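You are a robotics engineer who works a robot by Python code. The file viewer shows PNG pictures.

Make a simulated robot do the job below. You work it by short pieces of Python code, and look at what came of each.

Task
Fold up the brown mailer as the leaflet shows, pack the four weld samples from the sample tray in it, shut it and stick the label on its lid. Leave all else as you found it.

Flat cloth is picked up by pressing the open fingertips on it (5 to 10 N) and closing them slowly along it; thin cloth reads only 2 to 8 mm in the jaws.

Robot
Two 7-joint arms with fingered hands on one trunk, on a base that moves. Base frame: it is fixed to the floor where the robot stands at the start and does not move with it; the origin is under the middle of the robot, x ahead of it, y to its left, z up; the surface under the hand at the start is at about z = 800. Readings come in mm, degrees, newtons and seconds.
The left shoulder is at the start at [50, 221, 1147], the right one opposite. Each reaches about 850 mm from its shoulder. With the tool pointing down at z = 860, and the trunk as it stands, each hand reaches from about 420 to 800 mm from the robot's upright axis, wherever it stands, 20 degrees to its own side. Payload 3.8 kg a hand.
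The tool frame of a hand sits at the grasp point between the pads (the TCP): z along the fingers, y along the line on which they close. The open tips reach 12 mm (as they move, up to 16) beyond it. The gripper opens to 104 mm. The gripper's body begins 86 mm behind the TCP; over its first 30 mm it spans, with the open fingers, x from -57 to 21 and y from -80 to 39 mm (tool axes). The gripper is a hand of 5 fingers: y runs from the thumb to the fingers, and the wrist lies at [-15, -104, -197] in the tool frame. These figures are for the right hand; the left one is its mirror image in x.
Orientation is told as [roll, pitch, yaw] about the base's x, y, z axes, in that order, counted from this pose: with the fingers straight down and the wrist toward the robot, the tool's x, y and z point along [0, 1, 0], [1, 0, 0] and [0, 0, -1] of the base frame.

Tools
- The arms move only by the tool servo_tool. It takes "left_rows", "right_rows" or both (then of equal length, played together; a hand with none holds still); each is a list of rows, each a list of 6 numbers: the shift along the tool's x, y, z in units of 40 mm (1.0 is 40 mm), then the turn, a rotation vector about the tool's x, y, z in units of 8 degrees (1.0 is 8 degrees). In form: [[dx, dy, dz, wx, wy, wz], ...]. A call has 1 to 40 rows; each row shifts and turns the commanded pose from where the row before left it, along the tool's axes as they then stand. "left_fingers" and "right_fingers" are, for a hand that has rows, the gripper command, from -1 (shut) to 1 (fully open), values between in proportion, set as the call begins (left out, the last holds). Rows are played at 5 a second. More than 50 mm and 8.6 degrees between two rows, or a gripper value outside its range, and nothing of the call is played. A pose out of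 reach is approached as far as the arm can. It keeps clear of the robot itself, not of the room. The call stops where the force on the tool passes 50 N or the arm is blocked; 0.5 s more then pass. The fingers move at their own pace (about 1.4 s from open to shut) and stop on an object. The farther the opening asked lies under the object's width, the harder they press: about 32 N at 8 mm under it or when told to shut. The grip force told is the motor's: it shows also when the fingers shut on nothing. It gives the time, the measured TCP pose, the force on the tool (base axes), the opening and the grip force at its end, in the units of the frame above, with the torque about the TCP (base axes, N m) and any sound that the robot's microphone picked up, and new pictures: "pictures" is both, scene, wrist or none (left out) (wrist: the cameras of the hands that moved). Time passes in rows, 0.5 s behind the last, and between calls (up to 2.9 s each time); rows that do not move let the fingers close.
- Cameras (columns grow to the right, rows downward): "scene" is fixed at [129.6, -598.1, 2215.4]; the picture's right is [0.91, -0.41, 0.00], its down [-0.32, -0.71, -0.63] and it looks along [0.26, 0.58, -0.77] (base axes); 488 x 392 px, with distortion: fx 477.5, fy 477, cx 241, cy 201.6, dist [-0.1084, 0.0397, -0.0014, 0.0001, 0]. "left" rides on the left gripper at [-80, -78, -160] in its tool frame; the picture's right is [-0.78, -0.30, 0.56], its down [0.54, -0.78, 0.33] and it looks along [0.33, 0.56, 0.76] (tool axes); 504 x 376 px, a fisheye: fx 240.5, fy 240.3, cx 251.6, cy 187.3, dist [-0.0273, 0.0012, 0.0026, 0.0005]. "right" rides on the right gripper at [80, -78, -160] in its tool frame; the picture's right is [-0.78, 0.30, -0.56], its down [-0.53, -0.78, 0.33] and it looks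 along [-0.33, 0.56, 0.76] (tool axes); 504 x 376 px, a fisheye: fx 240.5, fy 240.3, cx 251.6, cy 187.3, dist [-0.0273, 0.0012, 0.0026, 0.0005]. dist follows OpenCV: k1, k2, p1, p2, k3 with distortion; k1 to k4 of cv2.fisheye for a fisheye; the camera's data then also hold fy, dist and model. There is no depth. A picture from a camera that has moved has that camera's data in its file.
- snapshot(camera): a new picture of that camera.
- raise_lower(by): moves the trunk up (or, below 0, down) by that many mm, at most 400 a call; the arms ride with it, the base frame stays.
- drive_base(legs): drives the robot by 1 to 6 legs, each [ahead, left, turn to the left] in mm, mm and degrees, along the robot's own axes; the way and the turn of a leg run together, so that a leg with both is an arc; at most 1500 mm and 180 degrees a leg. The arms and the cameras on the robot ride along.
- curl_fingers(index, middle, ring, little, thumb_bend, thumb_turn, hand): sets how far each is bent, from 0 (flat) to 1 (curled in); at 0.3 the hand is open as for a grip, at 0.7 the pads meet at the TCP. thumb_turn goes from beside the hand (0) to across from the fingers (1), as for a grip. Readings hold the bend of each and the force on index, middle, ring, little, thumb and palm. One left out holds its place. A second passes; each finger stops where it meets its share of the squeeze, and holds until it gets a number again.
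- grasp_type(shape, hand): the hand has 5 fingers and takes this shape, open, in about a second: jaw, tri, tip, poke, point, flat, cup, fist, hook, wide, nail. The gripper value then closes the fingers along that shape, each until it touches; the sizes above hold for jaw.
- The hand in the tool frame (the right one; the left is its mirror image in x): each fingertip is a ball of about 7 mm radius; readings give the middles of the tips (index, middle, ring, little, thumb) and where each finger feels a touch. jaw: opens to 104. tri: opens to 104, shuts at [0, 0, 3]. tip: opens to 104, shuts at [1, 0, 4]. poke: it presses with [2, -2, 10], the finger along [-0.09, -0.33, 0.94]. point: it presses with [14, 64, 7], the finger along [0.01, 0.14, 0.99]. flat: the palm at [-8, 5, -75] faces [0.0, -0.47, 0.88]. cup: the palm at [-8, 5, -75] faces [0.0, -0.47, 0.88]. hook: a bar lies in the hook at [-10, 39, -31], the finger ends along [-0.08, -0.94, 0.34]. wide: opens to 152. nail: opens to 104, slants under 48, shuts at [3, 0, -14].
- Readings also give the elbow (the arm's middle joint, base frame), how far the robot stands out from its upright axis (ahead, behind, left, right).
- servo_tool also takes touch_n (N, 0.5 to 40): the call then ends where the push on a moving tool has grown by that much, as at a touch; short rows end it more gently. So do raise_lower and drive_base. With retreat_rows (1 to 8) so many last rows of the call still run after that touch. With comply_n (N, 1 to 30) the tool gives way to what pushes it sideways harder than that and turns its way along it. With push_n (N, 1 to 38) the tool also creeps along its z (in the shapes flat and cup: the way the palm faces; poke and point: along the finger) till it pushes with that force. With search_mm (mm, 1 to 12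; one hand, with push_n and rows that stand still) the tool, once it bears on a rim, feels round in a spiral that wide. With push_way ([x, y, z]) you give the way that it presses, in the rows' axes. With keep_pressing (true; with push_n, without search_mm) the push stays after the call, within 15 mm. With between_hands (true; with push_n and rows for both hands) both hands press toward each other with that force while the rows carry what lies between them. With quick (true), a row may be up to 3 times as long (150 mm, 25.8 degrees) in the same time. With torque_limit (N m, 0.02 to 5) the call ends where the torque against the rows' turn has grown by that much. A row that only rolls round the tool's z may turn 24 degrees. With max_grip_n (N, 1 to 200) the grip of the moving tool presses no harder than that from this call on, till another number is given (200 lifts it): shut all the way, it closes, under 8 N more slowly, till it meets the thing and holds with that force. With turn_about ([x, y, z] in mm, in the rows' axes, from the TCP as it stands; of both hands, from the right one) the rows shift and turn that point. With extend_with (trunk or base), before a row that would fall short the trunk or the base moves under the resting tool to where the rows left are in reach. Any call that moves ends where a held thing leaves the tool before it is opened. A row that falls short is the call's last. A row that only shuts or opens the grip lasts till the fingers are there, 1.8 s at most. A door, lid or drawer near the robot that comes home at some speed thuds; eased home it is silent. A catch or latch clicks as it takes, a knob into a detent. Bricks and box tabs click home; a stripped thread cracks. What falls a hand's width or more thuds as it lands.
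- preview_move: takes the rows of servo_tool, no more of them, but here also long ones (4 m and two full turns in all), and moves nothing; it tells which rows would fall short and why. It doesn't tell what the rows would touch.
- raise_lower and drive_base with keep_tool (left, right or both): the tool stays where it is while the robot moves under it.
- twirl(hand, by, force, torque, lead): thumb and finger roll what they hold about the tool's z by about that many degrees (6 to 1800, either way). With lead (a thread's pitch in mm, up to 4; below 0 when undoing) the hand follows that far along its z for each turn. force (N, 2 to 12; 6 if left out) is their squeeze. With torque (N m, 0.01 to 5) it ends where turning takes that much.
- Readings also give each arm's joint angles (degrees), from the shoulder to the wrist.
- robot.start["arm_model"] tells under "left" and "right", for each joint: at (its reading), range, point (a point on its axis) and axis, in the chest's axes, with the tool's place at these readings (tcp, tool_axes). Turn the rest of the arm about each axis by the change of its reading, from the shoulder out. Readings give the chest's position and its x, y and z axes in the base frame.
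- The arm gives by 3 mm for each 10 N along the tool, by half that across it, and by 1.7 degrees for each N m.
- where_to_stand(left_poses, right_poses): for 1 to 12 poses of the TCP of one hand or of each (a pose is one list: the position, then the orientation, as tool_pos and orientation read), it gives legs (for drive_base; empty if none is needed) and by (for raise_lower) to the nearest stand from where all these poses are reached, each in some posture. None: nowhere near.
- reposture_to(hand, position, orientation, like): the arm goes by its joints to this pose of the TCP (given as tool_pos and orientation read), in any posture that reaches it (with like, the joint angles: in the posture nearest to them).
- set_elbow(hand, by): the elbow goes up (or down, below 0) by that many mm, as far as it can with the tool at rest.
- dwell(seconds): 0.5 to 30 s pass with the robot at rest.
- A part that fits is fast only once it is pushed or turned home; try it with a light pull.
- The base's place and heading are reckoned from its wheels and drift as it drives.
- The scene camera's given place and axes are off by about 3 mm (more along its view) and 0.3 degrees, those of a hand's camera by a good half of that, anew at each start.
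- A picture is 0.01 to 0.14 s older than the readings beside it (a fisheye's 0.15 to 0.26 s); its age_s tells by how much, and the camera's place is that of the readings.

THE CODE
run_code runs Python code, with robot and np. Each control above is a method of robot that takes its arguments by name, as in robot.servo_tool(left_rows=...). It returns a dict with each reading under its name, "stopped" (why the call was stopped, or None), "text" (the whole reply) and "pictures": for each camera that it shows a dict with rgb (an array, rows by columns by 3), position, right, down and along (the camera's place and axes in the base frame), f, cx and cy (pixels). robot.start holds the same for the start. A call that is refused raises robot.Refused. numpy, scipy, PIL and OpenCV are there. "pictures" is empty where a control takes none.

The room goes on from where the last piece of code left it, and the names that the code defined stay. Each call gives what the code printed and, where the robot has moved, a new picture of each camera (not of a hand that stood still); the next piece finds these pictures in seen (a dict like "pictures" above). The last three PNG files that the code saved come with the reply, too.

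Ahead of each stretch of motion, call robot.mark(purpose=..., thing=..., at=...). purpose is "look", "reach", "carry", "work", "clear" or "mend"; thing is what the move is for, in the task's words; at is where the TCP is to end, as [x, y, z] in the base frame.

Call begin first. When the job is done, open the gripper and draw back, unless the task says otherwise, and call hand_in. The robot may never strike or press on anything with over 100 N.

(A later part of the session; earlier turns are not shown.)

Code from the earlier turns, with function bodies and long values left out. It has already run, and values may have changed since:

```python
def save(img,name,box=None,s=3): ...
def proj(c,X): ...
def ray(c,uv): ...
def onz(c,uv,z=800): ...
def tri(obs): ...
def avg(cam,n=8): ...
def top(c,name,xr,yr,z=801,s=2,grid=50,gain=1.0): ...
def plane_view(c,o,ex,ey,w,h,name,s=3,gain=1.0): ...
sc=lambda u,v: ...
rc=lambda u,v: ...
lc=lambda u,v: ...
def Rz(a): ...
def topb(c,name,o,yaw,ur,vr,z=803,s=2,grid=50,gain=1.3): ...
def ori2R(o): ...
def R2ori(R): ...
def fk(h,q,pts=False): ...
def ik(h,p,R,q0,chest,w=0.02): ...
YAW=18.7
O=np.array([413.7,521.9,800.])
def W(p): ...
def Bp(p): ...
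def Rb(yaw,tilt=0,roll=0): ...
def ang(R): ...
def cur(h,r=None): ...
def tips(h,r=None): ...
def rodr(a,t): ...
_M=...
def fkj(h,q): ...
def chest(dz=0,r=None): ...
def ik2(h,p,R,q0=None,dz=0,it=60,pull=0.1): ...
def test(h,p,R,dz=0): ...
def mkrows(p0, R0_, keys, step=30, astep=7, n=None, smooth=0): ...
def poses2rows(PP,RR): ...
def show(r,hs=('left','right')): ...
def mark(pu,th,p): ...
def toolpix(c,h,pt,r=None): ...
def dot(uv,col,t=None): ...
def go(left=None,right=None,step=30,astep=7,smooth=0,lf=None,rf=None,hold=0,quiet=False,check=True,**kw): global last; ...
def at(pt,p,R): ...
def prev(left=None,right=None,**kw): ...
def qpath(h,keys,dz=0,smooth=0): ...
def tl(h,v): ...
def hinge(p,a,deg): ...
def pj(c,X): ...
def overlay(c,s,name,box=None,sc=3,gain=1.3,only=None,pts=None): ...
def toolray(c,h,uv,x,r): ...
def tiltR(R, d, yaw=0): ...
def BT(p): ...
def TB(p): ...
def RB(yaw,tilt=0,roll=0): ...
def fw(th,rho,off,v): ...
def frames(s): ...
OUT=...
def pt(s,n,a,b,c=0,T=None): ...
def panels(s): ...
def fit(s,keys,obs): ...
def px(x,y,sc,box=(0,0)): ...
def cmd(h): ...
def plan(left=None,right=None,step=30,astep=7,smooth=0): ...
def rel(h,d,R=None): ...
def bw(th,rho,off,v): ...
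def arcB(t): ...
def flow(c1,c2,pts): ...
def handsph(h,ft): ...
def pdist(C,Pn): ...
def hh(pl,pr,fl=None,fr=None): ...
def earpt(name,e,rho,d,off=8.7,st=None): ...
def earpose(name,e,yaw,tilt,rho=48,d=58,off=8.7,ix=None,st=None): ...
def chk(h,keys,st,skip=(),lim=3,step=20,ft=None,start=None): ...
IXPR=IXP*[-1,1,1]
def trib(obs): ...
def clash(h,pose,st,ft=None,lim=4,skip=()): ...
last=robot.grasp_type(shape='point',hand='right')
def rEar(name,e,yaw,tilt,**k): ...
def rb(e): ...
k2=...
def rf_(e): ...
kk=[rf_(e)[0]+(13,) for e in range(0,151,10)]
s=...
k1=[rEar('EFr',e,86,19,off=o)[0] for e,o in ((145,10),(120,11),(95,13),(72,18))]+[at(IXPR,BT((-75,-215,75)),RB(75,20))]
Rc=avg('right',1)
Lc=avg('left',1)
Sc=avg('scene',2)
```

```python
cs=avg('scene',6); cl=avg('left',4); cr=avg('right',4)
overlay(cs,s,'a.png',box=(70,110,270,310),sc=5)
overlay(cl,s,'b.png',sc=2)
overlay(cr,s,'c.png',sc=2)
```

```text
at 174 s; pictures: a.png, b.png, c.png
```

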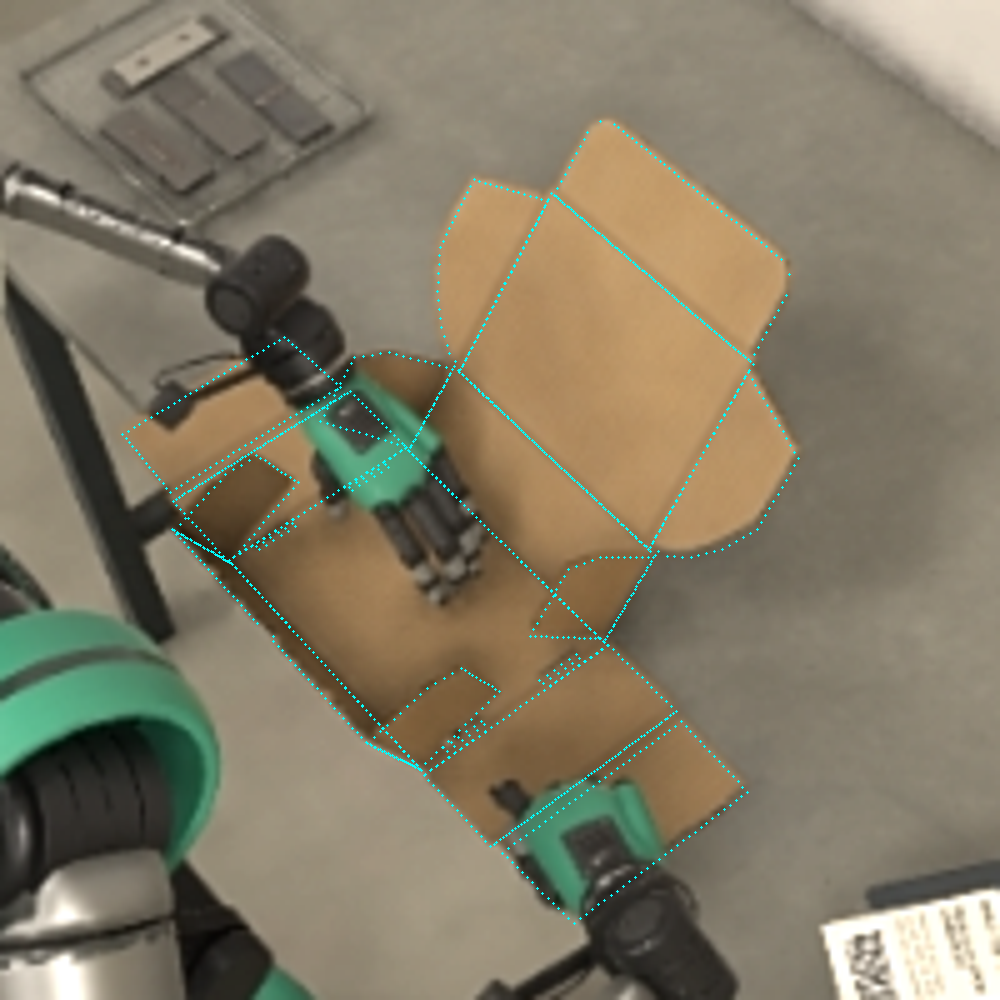

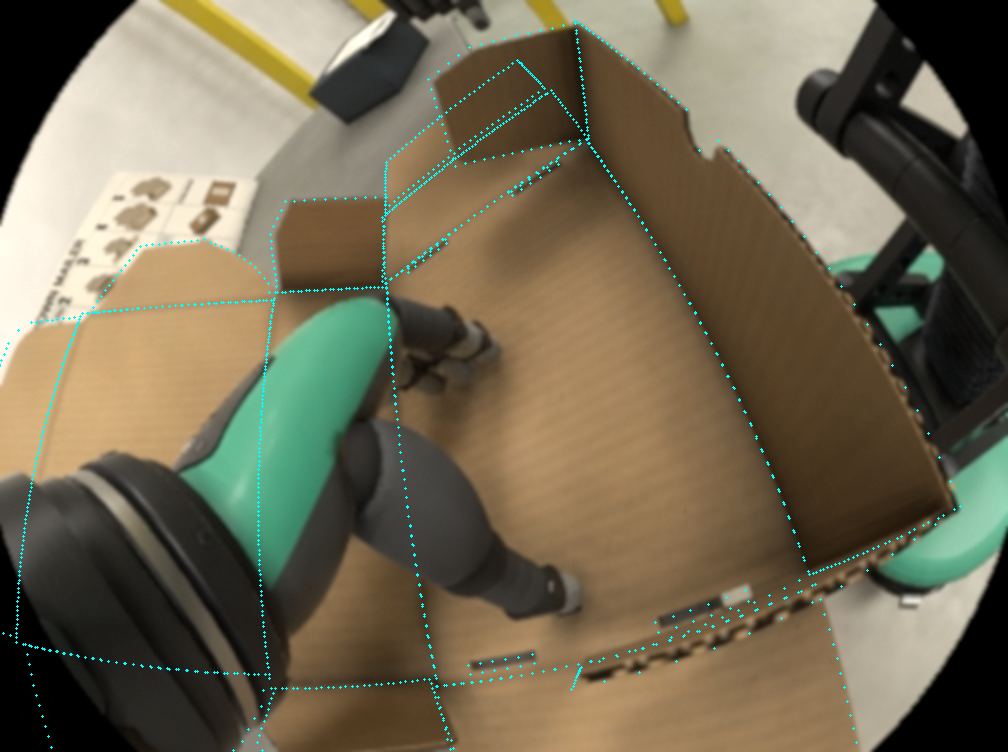

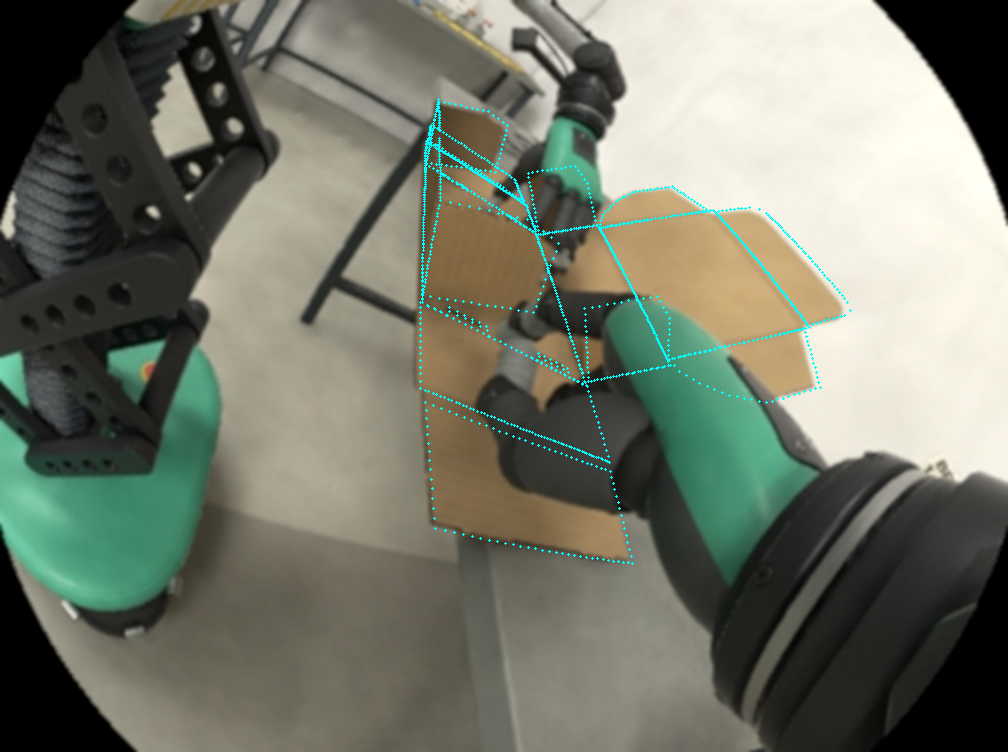

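```python
print({k:v for k,v in OUT.items() if k in ('EFr','EBr','Sr','str','Ir','F','B','Dr','T')})
topb(cr,'a.png',O,YAW,(-300,-60),(-420,-100),z=800,s=3,grid=20)
overlay(cr,s,'b.png',box=(180,180,360,340),sc=6)
```

```text
{'F': [(-81, -121), (-159, -121), (-159, -10), (-149, 0), (-159, 10), (-159, 121), (-81, 121)], 'B': [(81, -121), (159, -121), (159, 121), (81, 121)], 'T': [(318, -111), (372, -110), (385, -104), (390, -92), (390, 92), (385, 104), (372, 110), (318, 111)], 'EFr': [(-84, -121), (-84, -199), (-142, -199), (-154, -175), (-157, -121)], 'EBr': [(84, -121), (84, -199), (142, -199), (154, -175), (157, -121)], 'Dr': [(161, -114), (165, -130), (177, -148), (198, -167), (227, -184), (287, -184), (311, -114)], 'Sr': [(-82, -125), (-82, -202), (82, -202), (82, -125)], 'str': [(-79, -202), (-79, -211), (79, -211), (79, -202)], 'Ir': [(-79, -211), (-76, -286), (76, -286), (79, -211)]}
at 174 s; pictures: a.png, b.png
```

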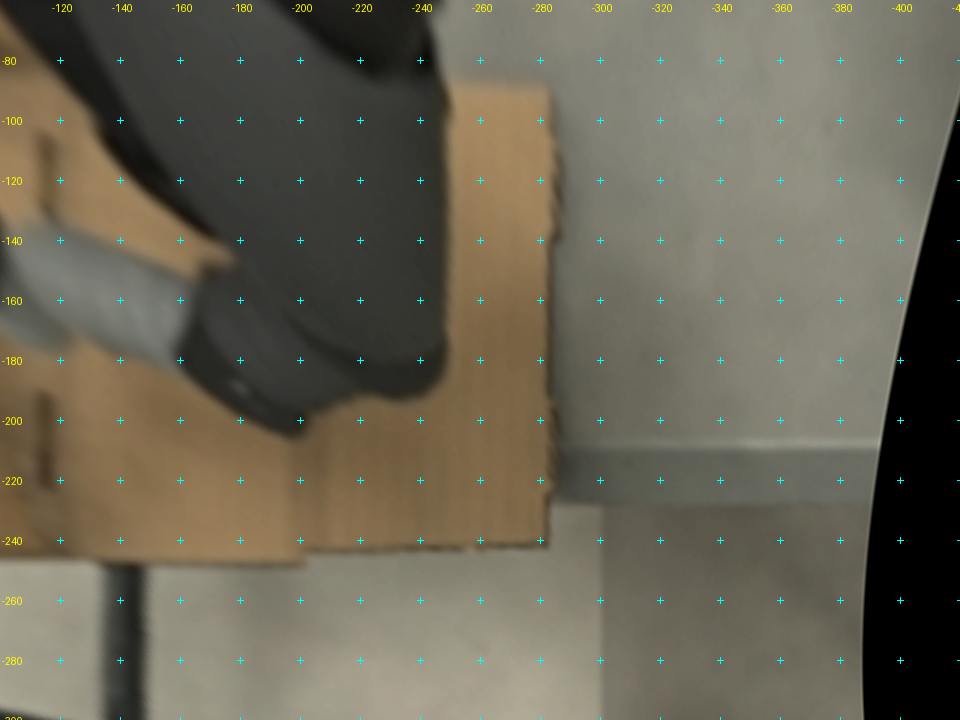

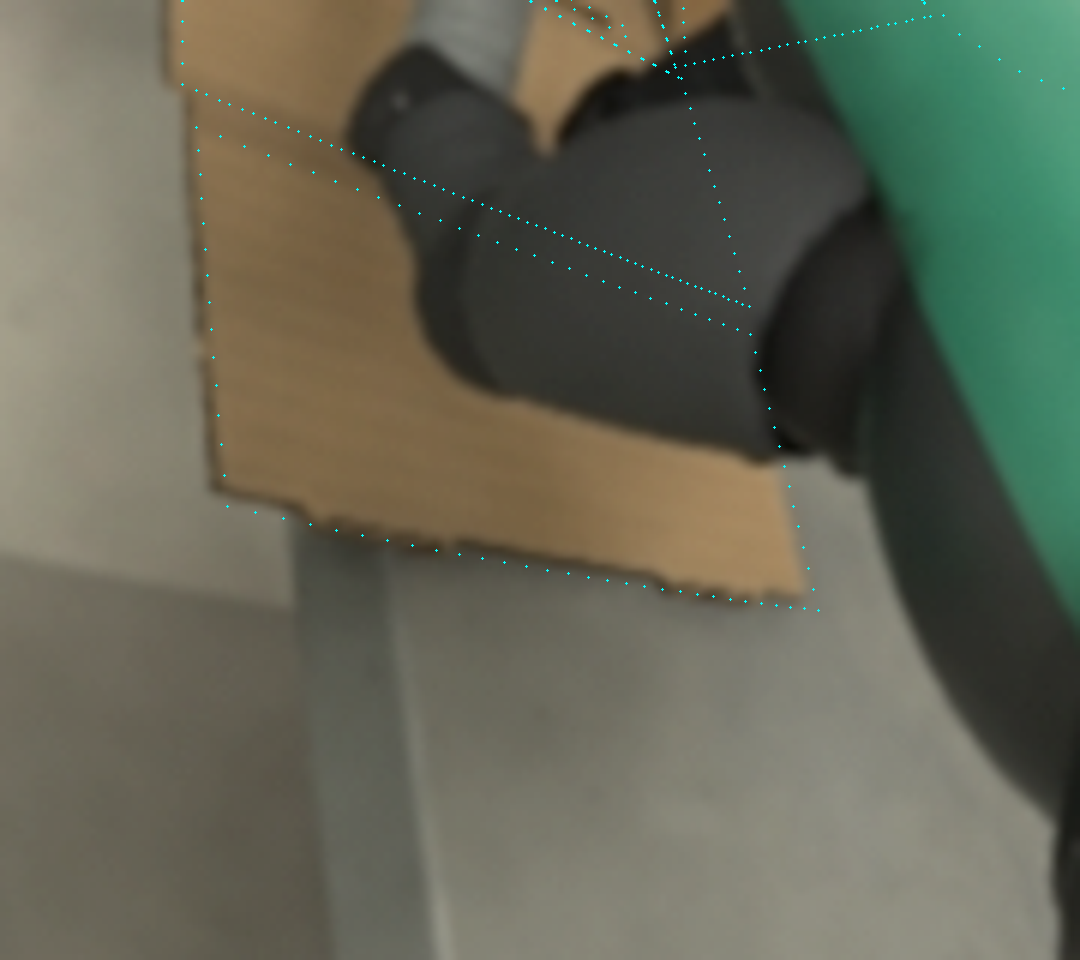

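```python
def sp(sg,S,I,r,off,u):
    a=np.radians(S);b=np.radians(S+I/2);c=np.radians(S+I)
    w=125+77*np.cos(a)+9*np.cos(b)+r*np.cos(c)+off*np.sin(c)
    z=1.7+77*np.sin(a)+9*np.sin(b)+r*np.sin(c)-off*np.cos(c)
    return BT((u,sg*w,z))
THNR=np.array([1.6,-29,-15.])
NFT=[[3,29,-15],[-9.7,-6.7,-57.3],[-24.8,-10.3,-63.1],[-37.7,-9.7,-66.4],THNR.tolist()]
R1=RB(55,35)
k_in=[at(THNR,(-262,-300,22),R1),at(THNR,(-250,-292,-11),R1),at(THNR,(-228,-266,-11),R1)]
chk('right',k_in,s,ft=NFT)
qpath('right',k_in)
arc=[(S,0,at(THNR,sp(-1,S,0,55,8.7,u),RB(y,35))) for S,u,y in [(5,-64,55),(15,-60,56),(30,-52,58),(45,-45,61),(60,-40,64),(75,-35,67),(90,-35,70)]]
arc+=[(93,I,at(THNR,sp(-1,93,I,58,8.7,-35),RB(70,35))) for I in (20,40,60)]
q=np.array(last['right_joint angles'])
for S,I,k in arc:
    t=dict(s);t.update(Sr=S,Ir=I);q,e,ps=ik2('right',k[0],k[1],q,it=30,pull=.02)
    print(S,I,k[0].round(),clash('right',k,t,ft=NFT),hh(cur('left'),k,fr=NFT),'e%.0f'%e,q.round(),'d%.0f'%np.linalg.norm(ps[5]-ps[1]))
print(_M['right'][5])
```

```text
nearest to other hand ('i2', 'i2', 181)
[-241. -277.   52.] [74.  20.5  0. ] e0 [-26.  41.  31. 123. 105. -82. -72.] d348
[-242. -276.   45.] [68.8 24.5 -0.6] e0 [-27.  33.  33. 124. 103. -81. -73.] d346
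[-242. -276.   38.] [63.4 28.6 -0.7] e0 [-27.  25.  35. 124. 102. -81. -74.] d346
[-242. -275.   31.] [57.8 32.6 -0.4] e0 [-28.  18.  36. 124. 101. -80. -76.] d347
[-238. -272.   16.] [54.3 35.  -0. ] e0 [-27.  14.  36. 122. 100. -79. -79.] d355
[-227. -263.   -7.] [54.3 35.  -0. ] e0 [-25.  12.  32. 118.  97. -78. -81.] d369
[-208. -241.   -7.] [54.3 35.  -0. ] e0 [-22.  12.  28. 119.  93. -76. -79.] d366
5 0 [-208. -241.   10.] ['Ir/tt -1'] ('i2', 'i2', 182) e0 [-27.  21.  26. 122. 100. -67. -77.] d355
15 0 [-205. -238.   34.] ['Ir/tt -0'] ('m1', 'i2', 181) e0 [-24.  19.  28. 125.  97. -71. -72.] d342
30 0 [-197. -225.   69.] ['Ir/tt -0'] ('m1', 'i2', 173) e0 [-20.  20.  28. 128.  96. -74. -65.] d325
45 0 [-192. -203.  100.] ['Ir/m2 -3'] ('m1', 'i2', 164) e0 [-16.  22.  26. 131.  95. -76. -59.] d311
60 0 [-188. -175.  124.] ['Ir/m2 -4'] ('m1', 'i2', 154) e0 [-12.  24.  22. 134.  93. -76. -53.] d299
75 0 [-184. -141.  140.] ['Ir/mm -2'] ('m1', 'i2', 142) e0 [ -7.  25.  16. 135.  90. -75. -48.] d291
90 0 [-185. -104.  147.] ['Ir/mm -2'] ('palm', 'i2', 121) e0 [ -3.  26.   8. 137.  87. -73. -44.] d286
93 20 [-185.  -75.  148.] ['Ir/tt -0'] ('palm', 'i2', 101) e0 [ -1.  26.   2. 138.  81. -70. -41.] d280
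93 40 [-184.  -55.  140.] ['Ir/tt -1'] ('palm', 'i2', 81) e0 [ -0.  25.  -2. 138.  77. -68. -40.] d281
93 60 [-184.  -39.  125.] ['Ir/tt -0'] ('palm', 'i2', 60) e0 [ -1.  24.  -6. 136.  74. -66. -41.] d287
[[ -66.  170.]
 [ -23.  147.]
 [-147.  147.]
 [   2.  144.]
 [-164.  164.]
 [-115.  115.]
 [-172.  172.]]
at 174 s; pictures: none, as the robot has not moved
```

```python
mark('reach','mailer right side wall',k_in[1][0])
last=robot.grasp_type(shape='nail',hand='right')
print(last['right_fingertips'])
go(right=k_in[:2],rf=-0.2,step=20,smooth=1)
print(last['right_fingertips'],tips('right').round())
cr=avg('right',3);overlay(cr,s,'a.png',sc=2)
```

```text
[[-0.2, 58.5, 2.0], [-8.9, -4.2, -47.6], [-25.1, -9.0, -58.1], [-36.5, -8.7, -64.8], [1.2, -56.3, 2.7]]
t 176.5 stopped None
right [-229.8 -268.6   -7.5] [54.3 34.7  0. ] F [-0.  -0.6  0.2] gap 42.0 ff [0.0, 0.0, 0.0, 0.0, 0.1, 0.0] q [-32, 24, 29, 118, 106, -67, -84]
[[1.0, 28.0, -14.0], [-9.5, -4.0, -47.4], [-25.3, -6.9, -55.3], [-35.6, -7.9, -61.9], [1.6, -27.7, -14.8]] [[-222. -256.   20.]
 [-240. -299.   29.]
 [-231. -314.   34.]
 [-225. -323.   39.]
 [-249. -293.  -11.]]
at 177 s; pictures: scene, right, a.png
```

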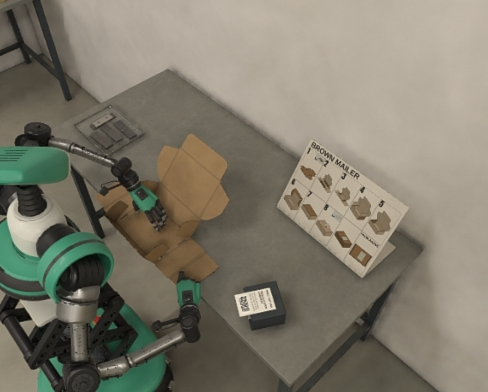

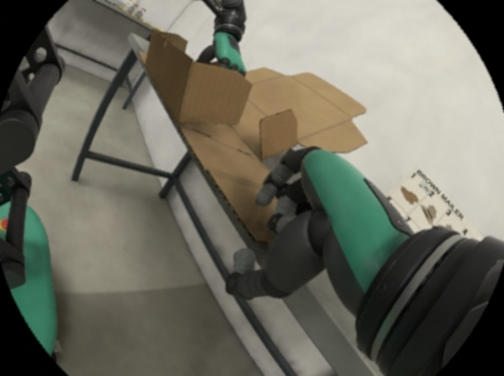

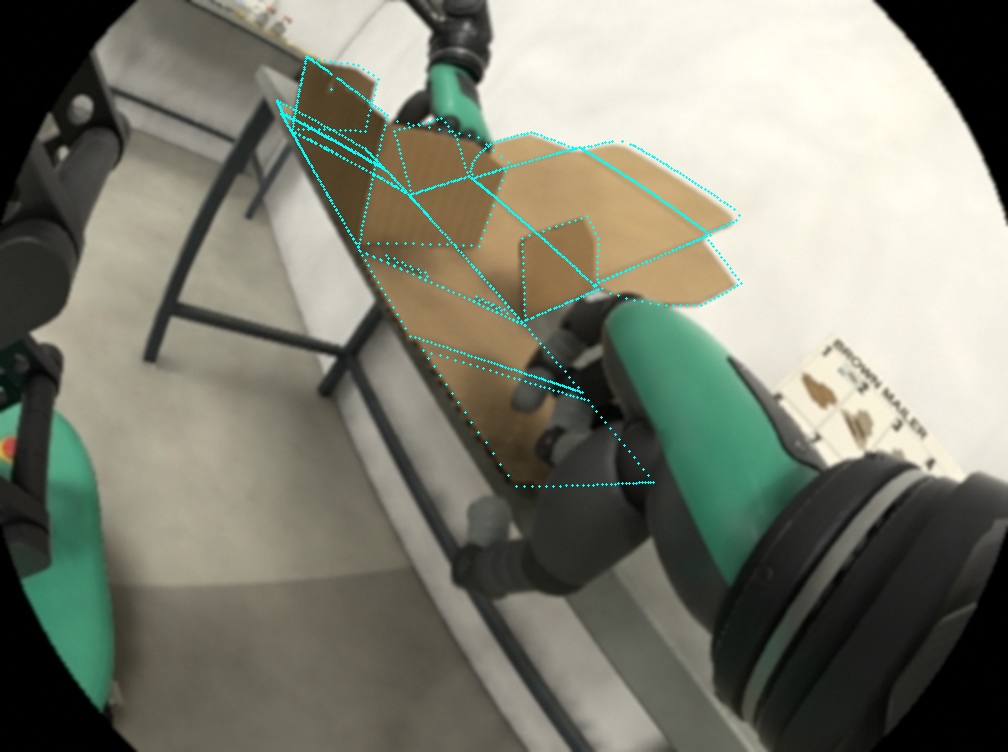

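```python
THNR=np.array([1.6,-27.7,-14.8])
arc=[at(THNR,sp(-1,S,0,57,8.7,u),RB(y,35)) for S,u,y in [(5,-63,55),(15,-58,56),(30,-50,58),(45,-43,61),(60,-38,64),(75,-35,67),(90,-35,70)]]
mark('work','mailer right side wall',arc[-1][0])
go(right=[at(THNR,(-227,-267,-11),R1)+(14,)]+arc,step=16,hold=3,touch_n=None) if False else go(right=[at(THNR,(-227,-267,-11),R1)+(14,)]+arc,step=16,hold=3)
show(last,['left']);print(last['right_touch'] if 'right_touch' in last else '')
t=dict(s);t.update(Sr=90)
cs=avg('scene',4);cl=avg('left',3);cr=avg('right',3)
overlay(cs,t,'a.png',box=(70,110,270,310),sc=5);overlay(cl,t,'b.png',sc=2);overlay(cr,t,'c.png',sc=2)
```

```text
t 181.5 stopped None
right [-184.9 -104.9  149. ] [69.3 34.8 -0.3] F [ 0.1 -1.6 -0.9] gap 42.3 ff [0.0, 0.0, 0.0, 0.1, 0.8, 0.0] q [-5, 43, 6, 137, 95, -58, -44]
  ! left_mean force: [0.76, -0.36, 15.57]
  ! right_mean force: [0.36, -0.57, -0.16]
t 181.5 stopped None
left [-150.7   41.3   13. ] [-84.7   1.6   0.7] F [ 1.1  0.2 14.9] gap 91.7 ff [0.0, 9.9, 0.0, 0.0, 5.4, 0.0] q [72, 53, -85, 116, 85, -46, -28]
  ! left_mean force: [0.76, -0.36, 15.57]
  ! right_mean force: [0.36, -0.57, -0.16]
[None, None, None, None, [9.1, -23.9, -9.1]]
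at 182 s; pictures: scene, right, a.png, b.png, c.png
```

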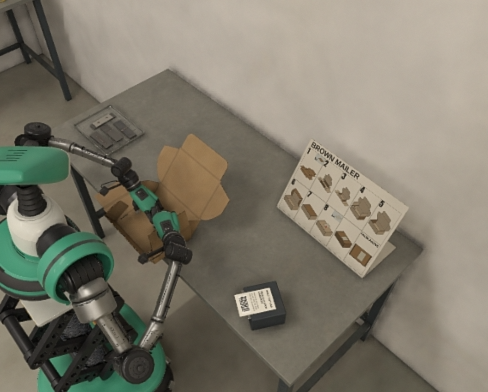

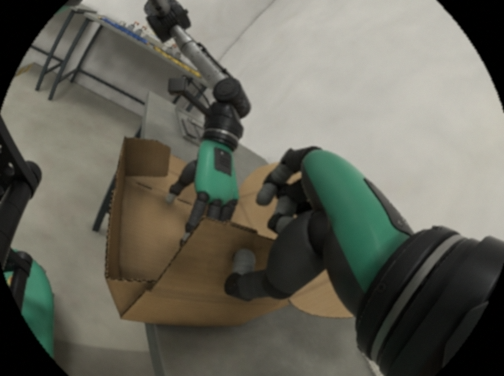

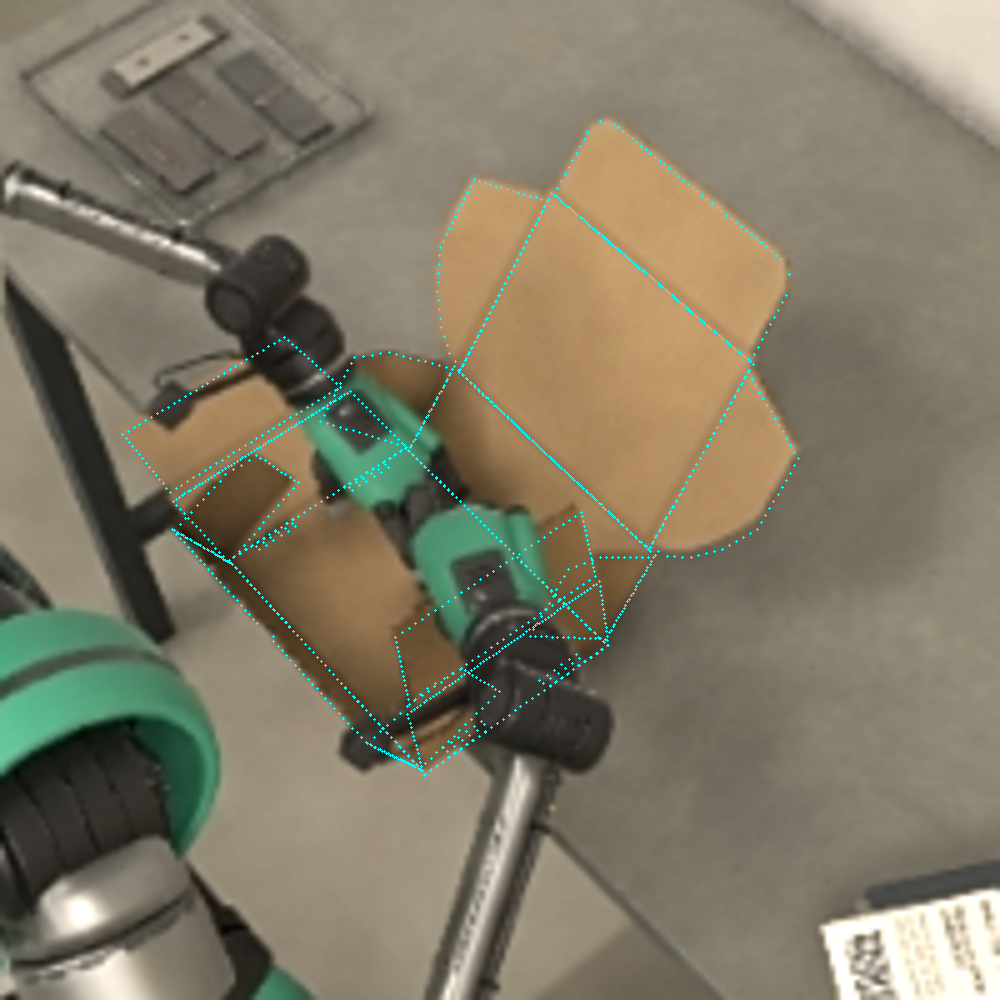

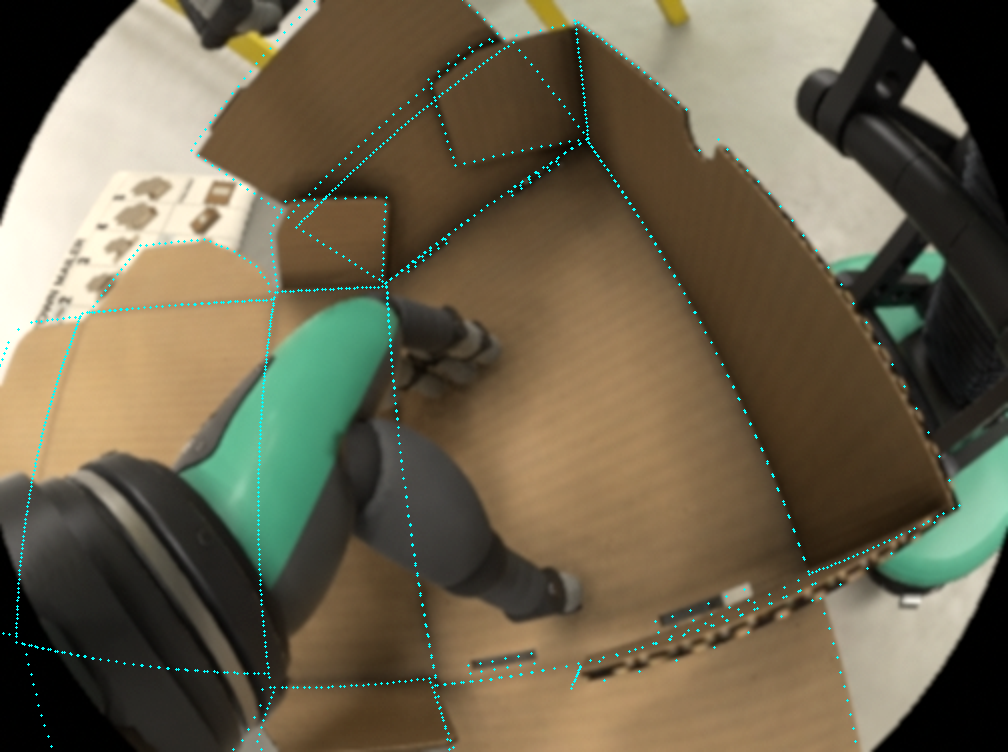

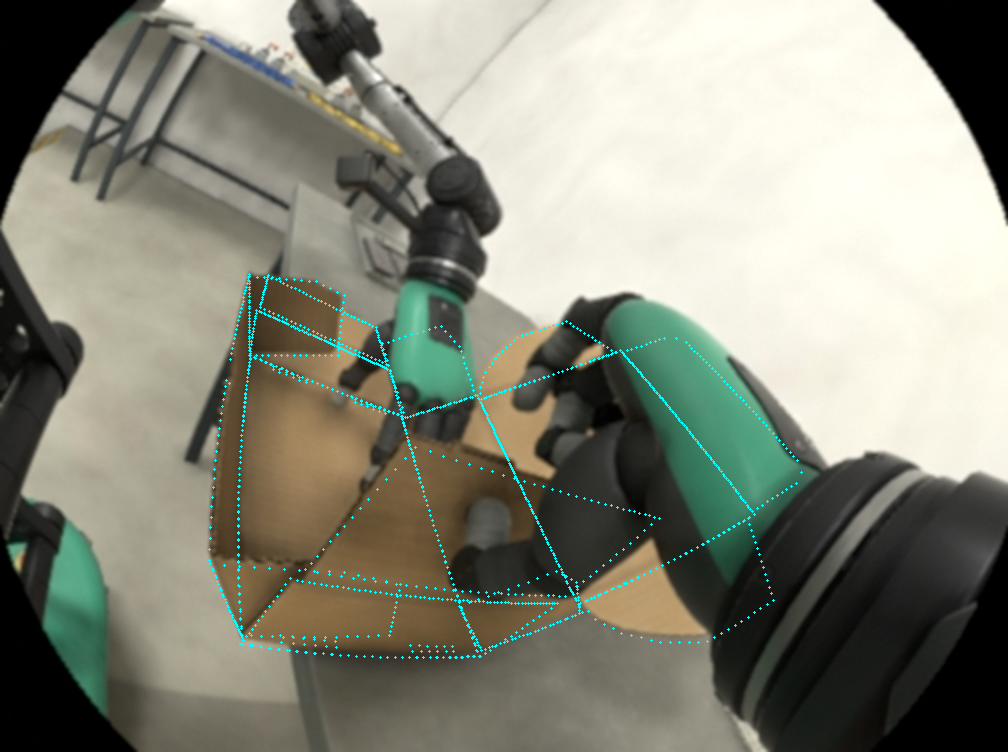

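```python
arc=[at(THNR,sp(-1,90,I,59,8.7,-33),RB(70,35)) for I in (18,36,52)]
mark('work','mailer right inner wall',arc[-1][0])
go(right=arc,step=12,hold=3)
print(last['right_touch'])
t=dict(s);t.update(Sr=90,Ir=52)
cs=avg('scene',4);cl=avg('left',3);cr=avg('right',3)
overlay(cl,t,'b.png',box=(80,0,330,180),sc=4,only=['Sr','str','Ir','EFr','EBr']);overlay(cr,t,'c.png',box=(80,130,360,350),sc=4,only=['Sr','str','Ir','EFr','EBr'])
```

```text
t 183.6 stopped None
right [-183.2  -51.6  137. ] [69.5 35.   0.3] F [ 0.3 -1.4  2.5] gap 42.1 ff [0.0, 0.0, 0.0, 0.1, 1.8, 0.1] q [2, 40, -8, 137, 84, -53, -38]
  ! left_mean force: [0.02, 0.72, 15.53]
  ! right_mean force: [0.59, -0.8, 1.56]
[None, None, None, None, [8.1, -23.6, -9.2]]
at 184 s; pictures: scene, right, b.png, c.png
```

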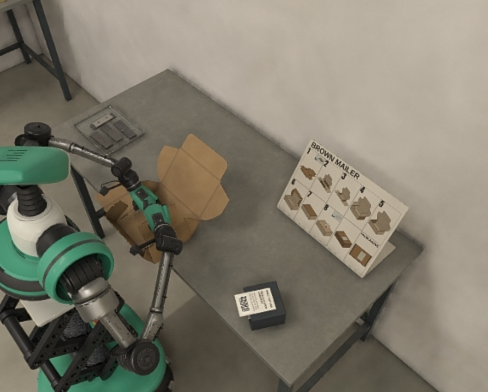

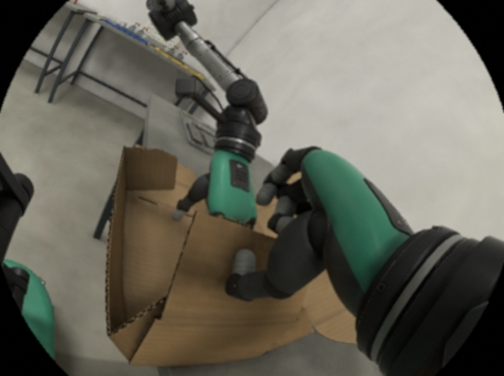

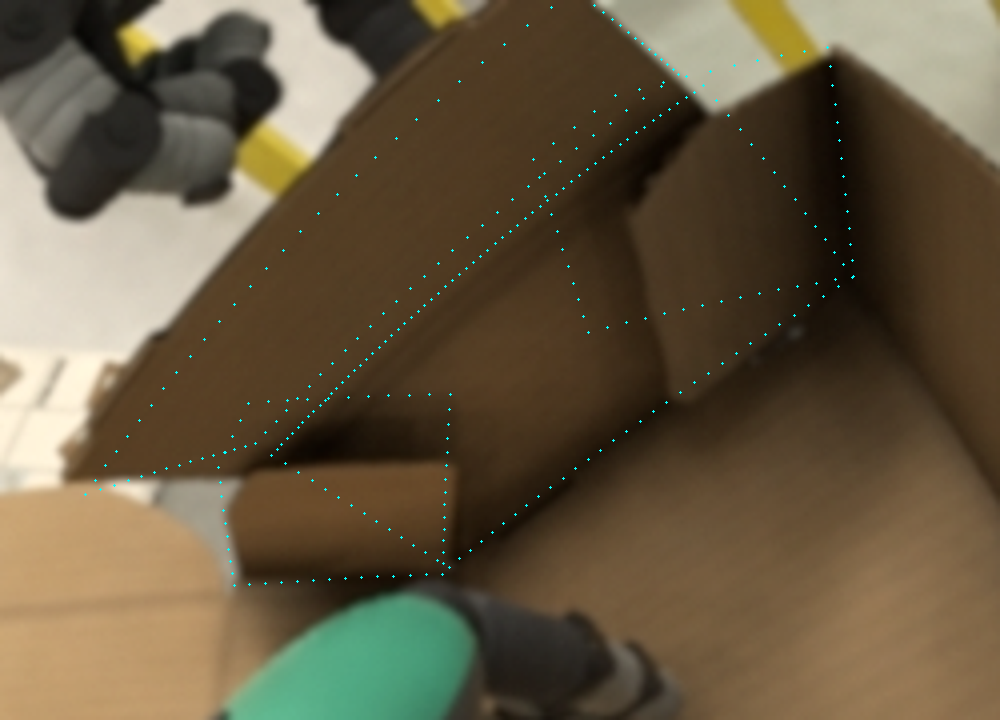

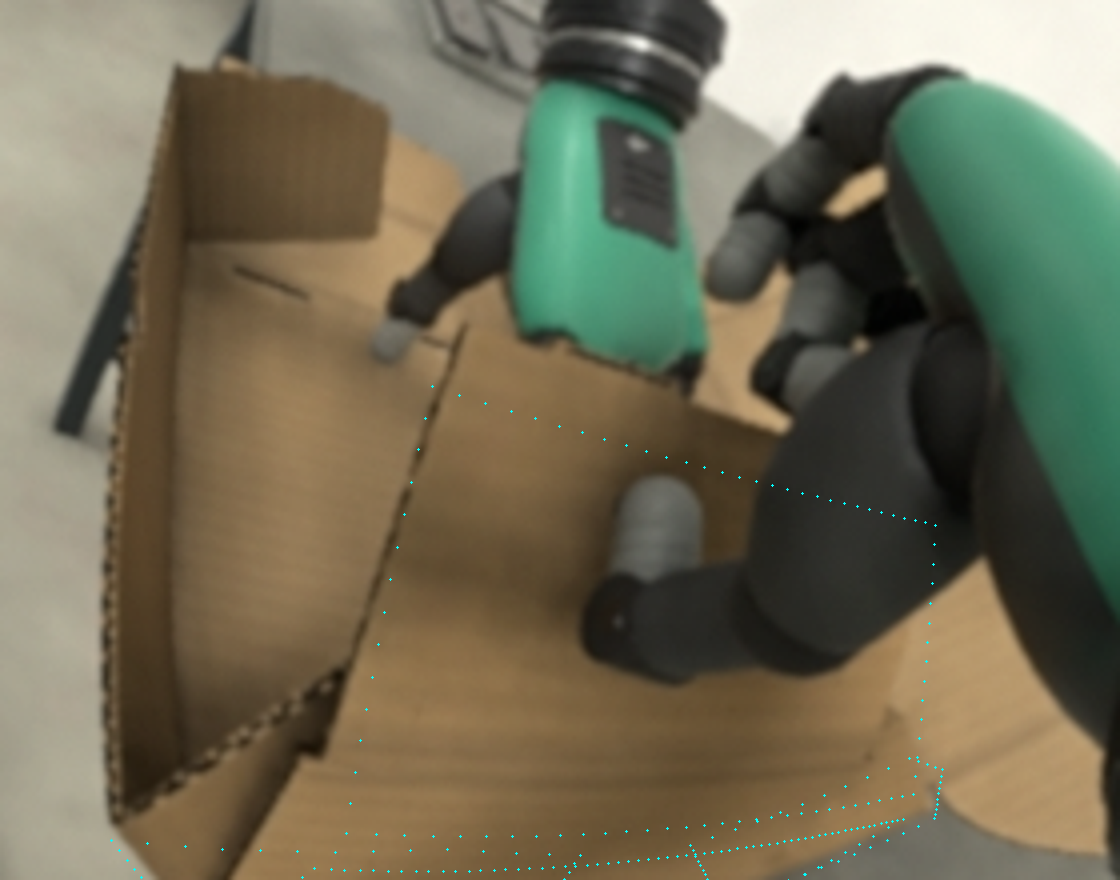

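```python
obs=[(cr,px(300,755,4,(80,130)),('Sr',-82,-202)),(cr,px(463,325,4,(80,130)),('Ir',-76,-286)),(cl,px(65,478,4,(80,0)),('Ir',76,-286)),(cl,px(455,465,4,(80,0)),('EBr',84,-199)),(cl,px(675,400,4,(80,0)),('EFr',-84,-199))]
t=fit(t,['Sr','Ir','EFr','EBr'],obs)
overlay(cl,t,'b.png',box=(80,0,330,180),sc=4,only=['Sr','str','Ir','EFr','EBr']);overlay(cr,t,'c.png',box=(80,130,360,350),sc=4,only=['Sr','str','Ir','EFr','EBr'])
```

```text
{'Sr': 104.6, 'Ir': 21.8, 'EFr': 124.8, 'EBr': 113.3} res [-2.3, 3.4, 0.5, -1.8, -6.0, 1.9, -0.9, 0.0, -1.9, 4.1]
at 184 s; pictures: b.png, c.png
```

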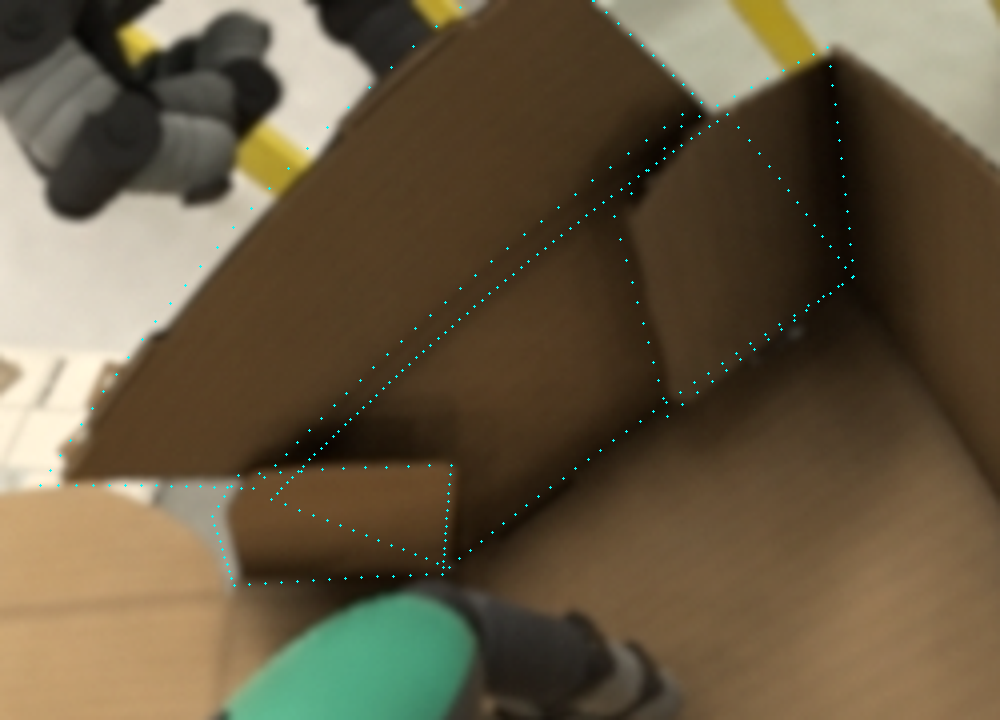

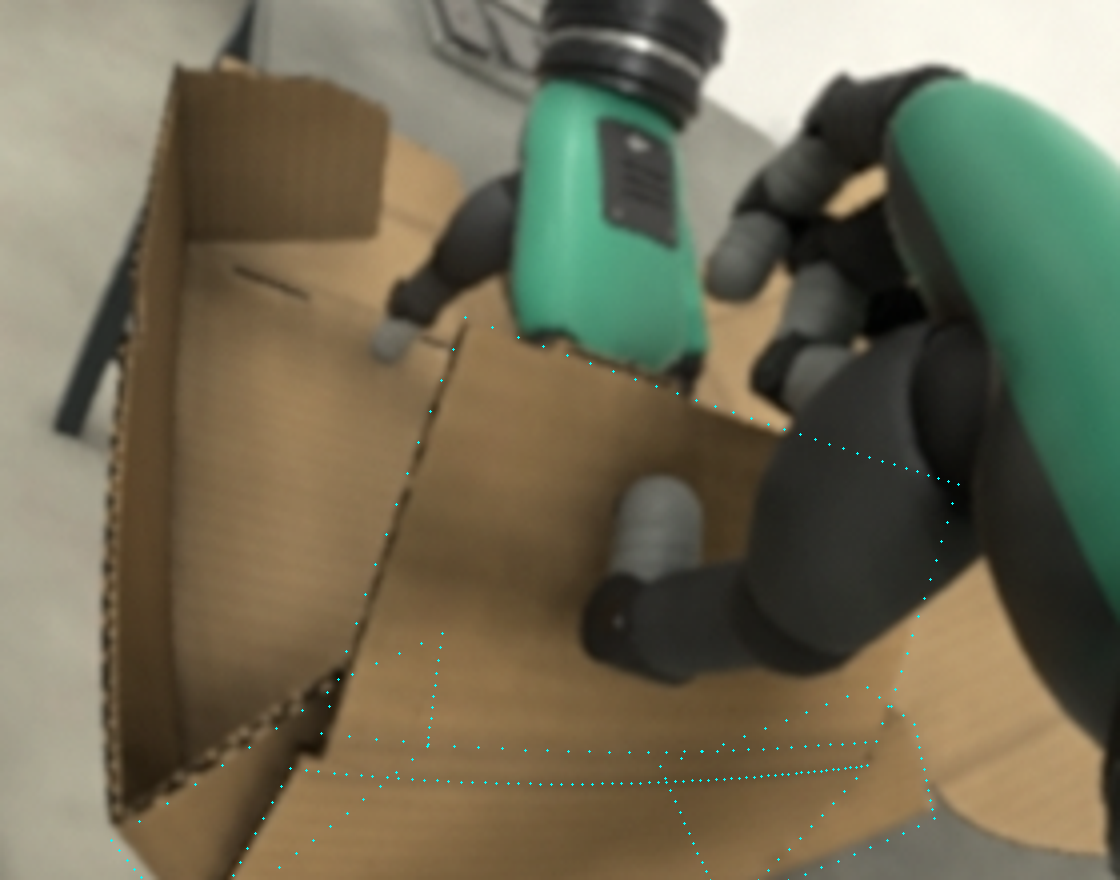

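```python
def test2(h,p,R,du=0,dz=0,q0=None):
    q,e,ps=ik2(h,np.array(p,float)+[du,0,0],R,q0=q0,dz=dz);print(h,np.round(p),ang(R),'du',du,'dz',dz,'err %.0f'%e,np.round(q),'elbow',np.round(ps[3]-[du,0,0]),'wrist',np.round(ps[5]-[du,0,0]),'d%.0f'%np.linalg.norm(ps[5]-ps[1]))
for v in (-60,-30):
  for du,dz in ((0,0),(0,100),(90,0)):
    test2('right',BT((-81,v,48)),RB(0,0),du,dz,last['right_joint angles'])
for du,dz in ((0,0),(0,100),(90,0)):
    test2('left',BT((-21,161,9)),RB(-90,28),du,dz,last['left_joint angles'])
    test2('left',BT((50,175,35)),RB(-90,28),du,dz,last['left_joint angles'])
    test2('right',BT((0,-121,40)),RB(90,0),du,dz,last['right_joint angles'])
    test2('right',BT((0,-100,80)),RB(90,15),du,dz,last['right_joint angles'])
print(robot.where_to_stand(right_poses=[list(W(BT((-81,-50,48))))+[0,0,YAW]])['text'])
```

```text
right [-243.  -60.   48.] [-0.7 -0.   0. ] du 0 dz 0 err 35 [-13.   4. -41. 142. -32. -95.  24.] elbow [-584. -221.   67.] wrist [-340.  -62.  222.] d260
right [-243.  -60.   48.] [-0.7 -0.   0. ] du 0 dz 100 err 0 [-19.  12. -37. 135. -29. -76.  35.] elbow [-608. -263.  179.] wrist [-347.  -73.  245.] d295
right [-243.  -60.   48.] [-0.7 -0.   0. ] du 90 dz 0 err 0 [  6.   1. -32. 133. -19. -97.  24.] elbow [-576. -215.   56.] wrist [-347.  -73.  245.] d303
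right [-243.  -30.   48.] [-0.7 -0.   0. ] du 0 dz 0 err 4 [-11.  -0. -46. 142. -37. -95.  26.] elbow [-575. -199.   66.] wrist [-346.  -42.  243.] d260
right [-243.  -30.   48.] [-0.7 -0.   0. ] du 0 dz 100 err 0 [-16.   8. -42. 131. -33. -78.  37.] elbow [-598. -244.  173.] wrist [-347.  -43.  245.] d311
right [-243.  -30.   48.] [-0.7 -0.   0. ] du 90 dz 0 err 0 [  7.  -2. -36. 130. -23. -98.  26.] elbow [-570. -196.   57.] wrist [-347.  -43.  245.] d319
left [-180.  161.    9.] [-90.7  28.    0. ] du 0 dz 0 err 0 [  2.  35.   1. 108.  99. -86. -78.] elbow [-489.  385.  107.] wrist [-163.  345.  134.] d415
left [-109.  174.   35.] [-90.7  28.    0. ] du 0 dz 0 err 0 [ 19.  31.  -2.  94.  97. -92. -76.] elbow [-417.  369.  109.] wrist [-92. 359. 160.] d466
right [-163. -121.   40.] [89.3 -0.   0. ] du 0 dz 0 err 0 [ 24.  37. -22. 119.  73. -89. -47.] elbow [-411. -391.  125.] wrist [-149. -226.  237.] d368
right [-162. -100.   80.] [89.3 15.   0. ] du 0 dz 0 err 0 [ 19.  31. -12. 119.  82. -89. -51.] elbow [-424. -371.  107.] wrist [-149. -253.  244.] d367
left [-180.  161.    9.] [-90.7  28.    0. ] du 0 dz 100 err 0 [  3.  27.  -2.  92.  92. -86. -93.] elbow [-488.  351.  186.] wrist [-163.  345.  134.] d474
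left [-109.  174.   35.] [-90.7  28.    0. ] du 0 dz 100 err 0 [ 18.  25.  -3.  80.  90. -91. -92.] elbow [-419.  340.  192.] wrist [-92. 359. 160.] d515
right [-163. -121.   40.] [89.3 -0.   0. ] du 0 dz 100 err 0 [ 15.  32. -22. 109.  64. -82. -60.] elbow [-444. -367.  199.] wrist [-149. -226.  237.] d410
right [-162. -100.   80.] [89.3 15.   0. ] du 0 dz 100 err 0 [ 11.  26. -13. 109.  75. -84. -66.] elbow [-459. -348.  186.] wrist [-149. -253.  244.] d407
left [-180.  161.    9.] [-90.7  28.    0. ] du 90 dz 0 err 0 [ 22.  27.  -4.  87.  93. -92. -80.] elbow [-491.  350.  103.] wrist [-163.  345.  134.] d490
left [-109.  174.   35.] [-90.7  28.    0. ] du 90 dz 0 err 0 [ 39.  24.  -6.  69.  89. -97. -83.] elbow [-419.  331.  134.] wrist [-92. 359. 160.] d546
right [-163. -121.   40.] [89.3 -0.   0. ] du 90 dz 0 err 0 [ 38.  27. -24.  97.  70. -94. -56.] elbow [-436. -346.  131.] wrist [-149. -226.  237.] d455
right [-162. -100.   80.] [89.3 15.   0. ] du 90 dz 0 err 0 [ 35.  23. -15.  97.  79. -93. -58.] elbow [-443. -333.  119.] wrist [-149. -253.  244.] d454
legs: []
by: 100.0
at 186 s; pictures: scene
```

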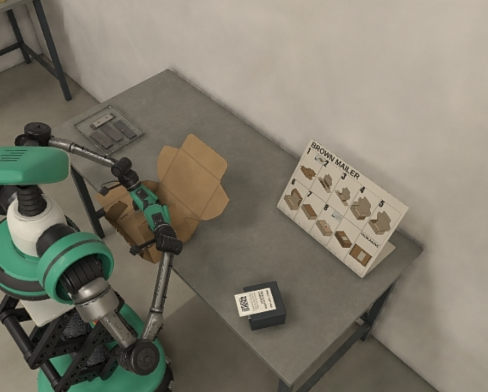

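```python
mark('reach','mailer front wall',cur('right')[0]+[0,0,100])
last=robot.raise_lower(by=100,keep_tool='left')
show(last);print([l for l in last['text'].split('\n') if 'press' in l or 'chest' in l or 'stands' in l])
cs=avg('scene',4);cl=avg('left',3);cr=avg('right',3)
s.update(Sr=50,Ir=5,EFr=88,EBr=94)
overlay(cs,s,'a.png',box=(70,110,270,310),sc=5);overlay(cl,s,'b.png',sc=2);overlay(cr,s,'c.png',sc=2)
```

```text
t 188.2 stopped None
left [-151.9   41.9   12.7] [-85.1   1.6   0.6] F [-0.8  1.2 17.4] gap 91.2 ff [0.1, 10.7, 0.0, 0.0, 5.9, 0.0] q [60, 44, -91, 98, 88, -38, -42]
right [-182.4  -50.8  233. ] [69.4 35.1  0.2] F [-0.2 -0.3 -0.2] gap 41.4 ff [0.0, 0.1, 0.1, 0.0, 0.0, 0.1] q [4, 46, -15, 131, 88, -48, -40]
['left_still pressing with: 15', 'stands out: [458.0, 368.0, 470.0, 504.0]', 'chest position: [-121.7, 340.0, 1255.4]', 'chest axes: [[0.9499, 0.3093, -0.0451], [-0.3096, 0.9509, 0.0001], [0.0429, 0.0139, 0.999]]']
at 188 s; pictures: scene, right, a.png, b.png, c.png
```

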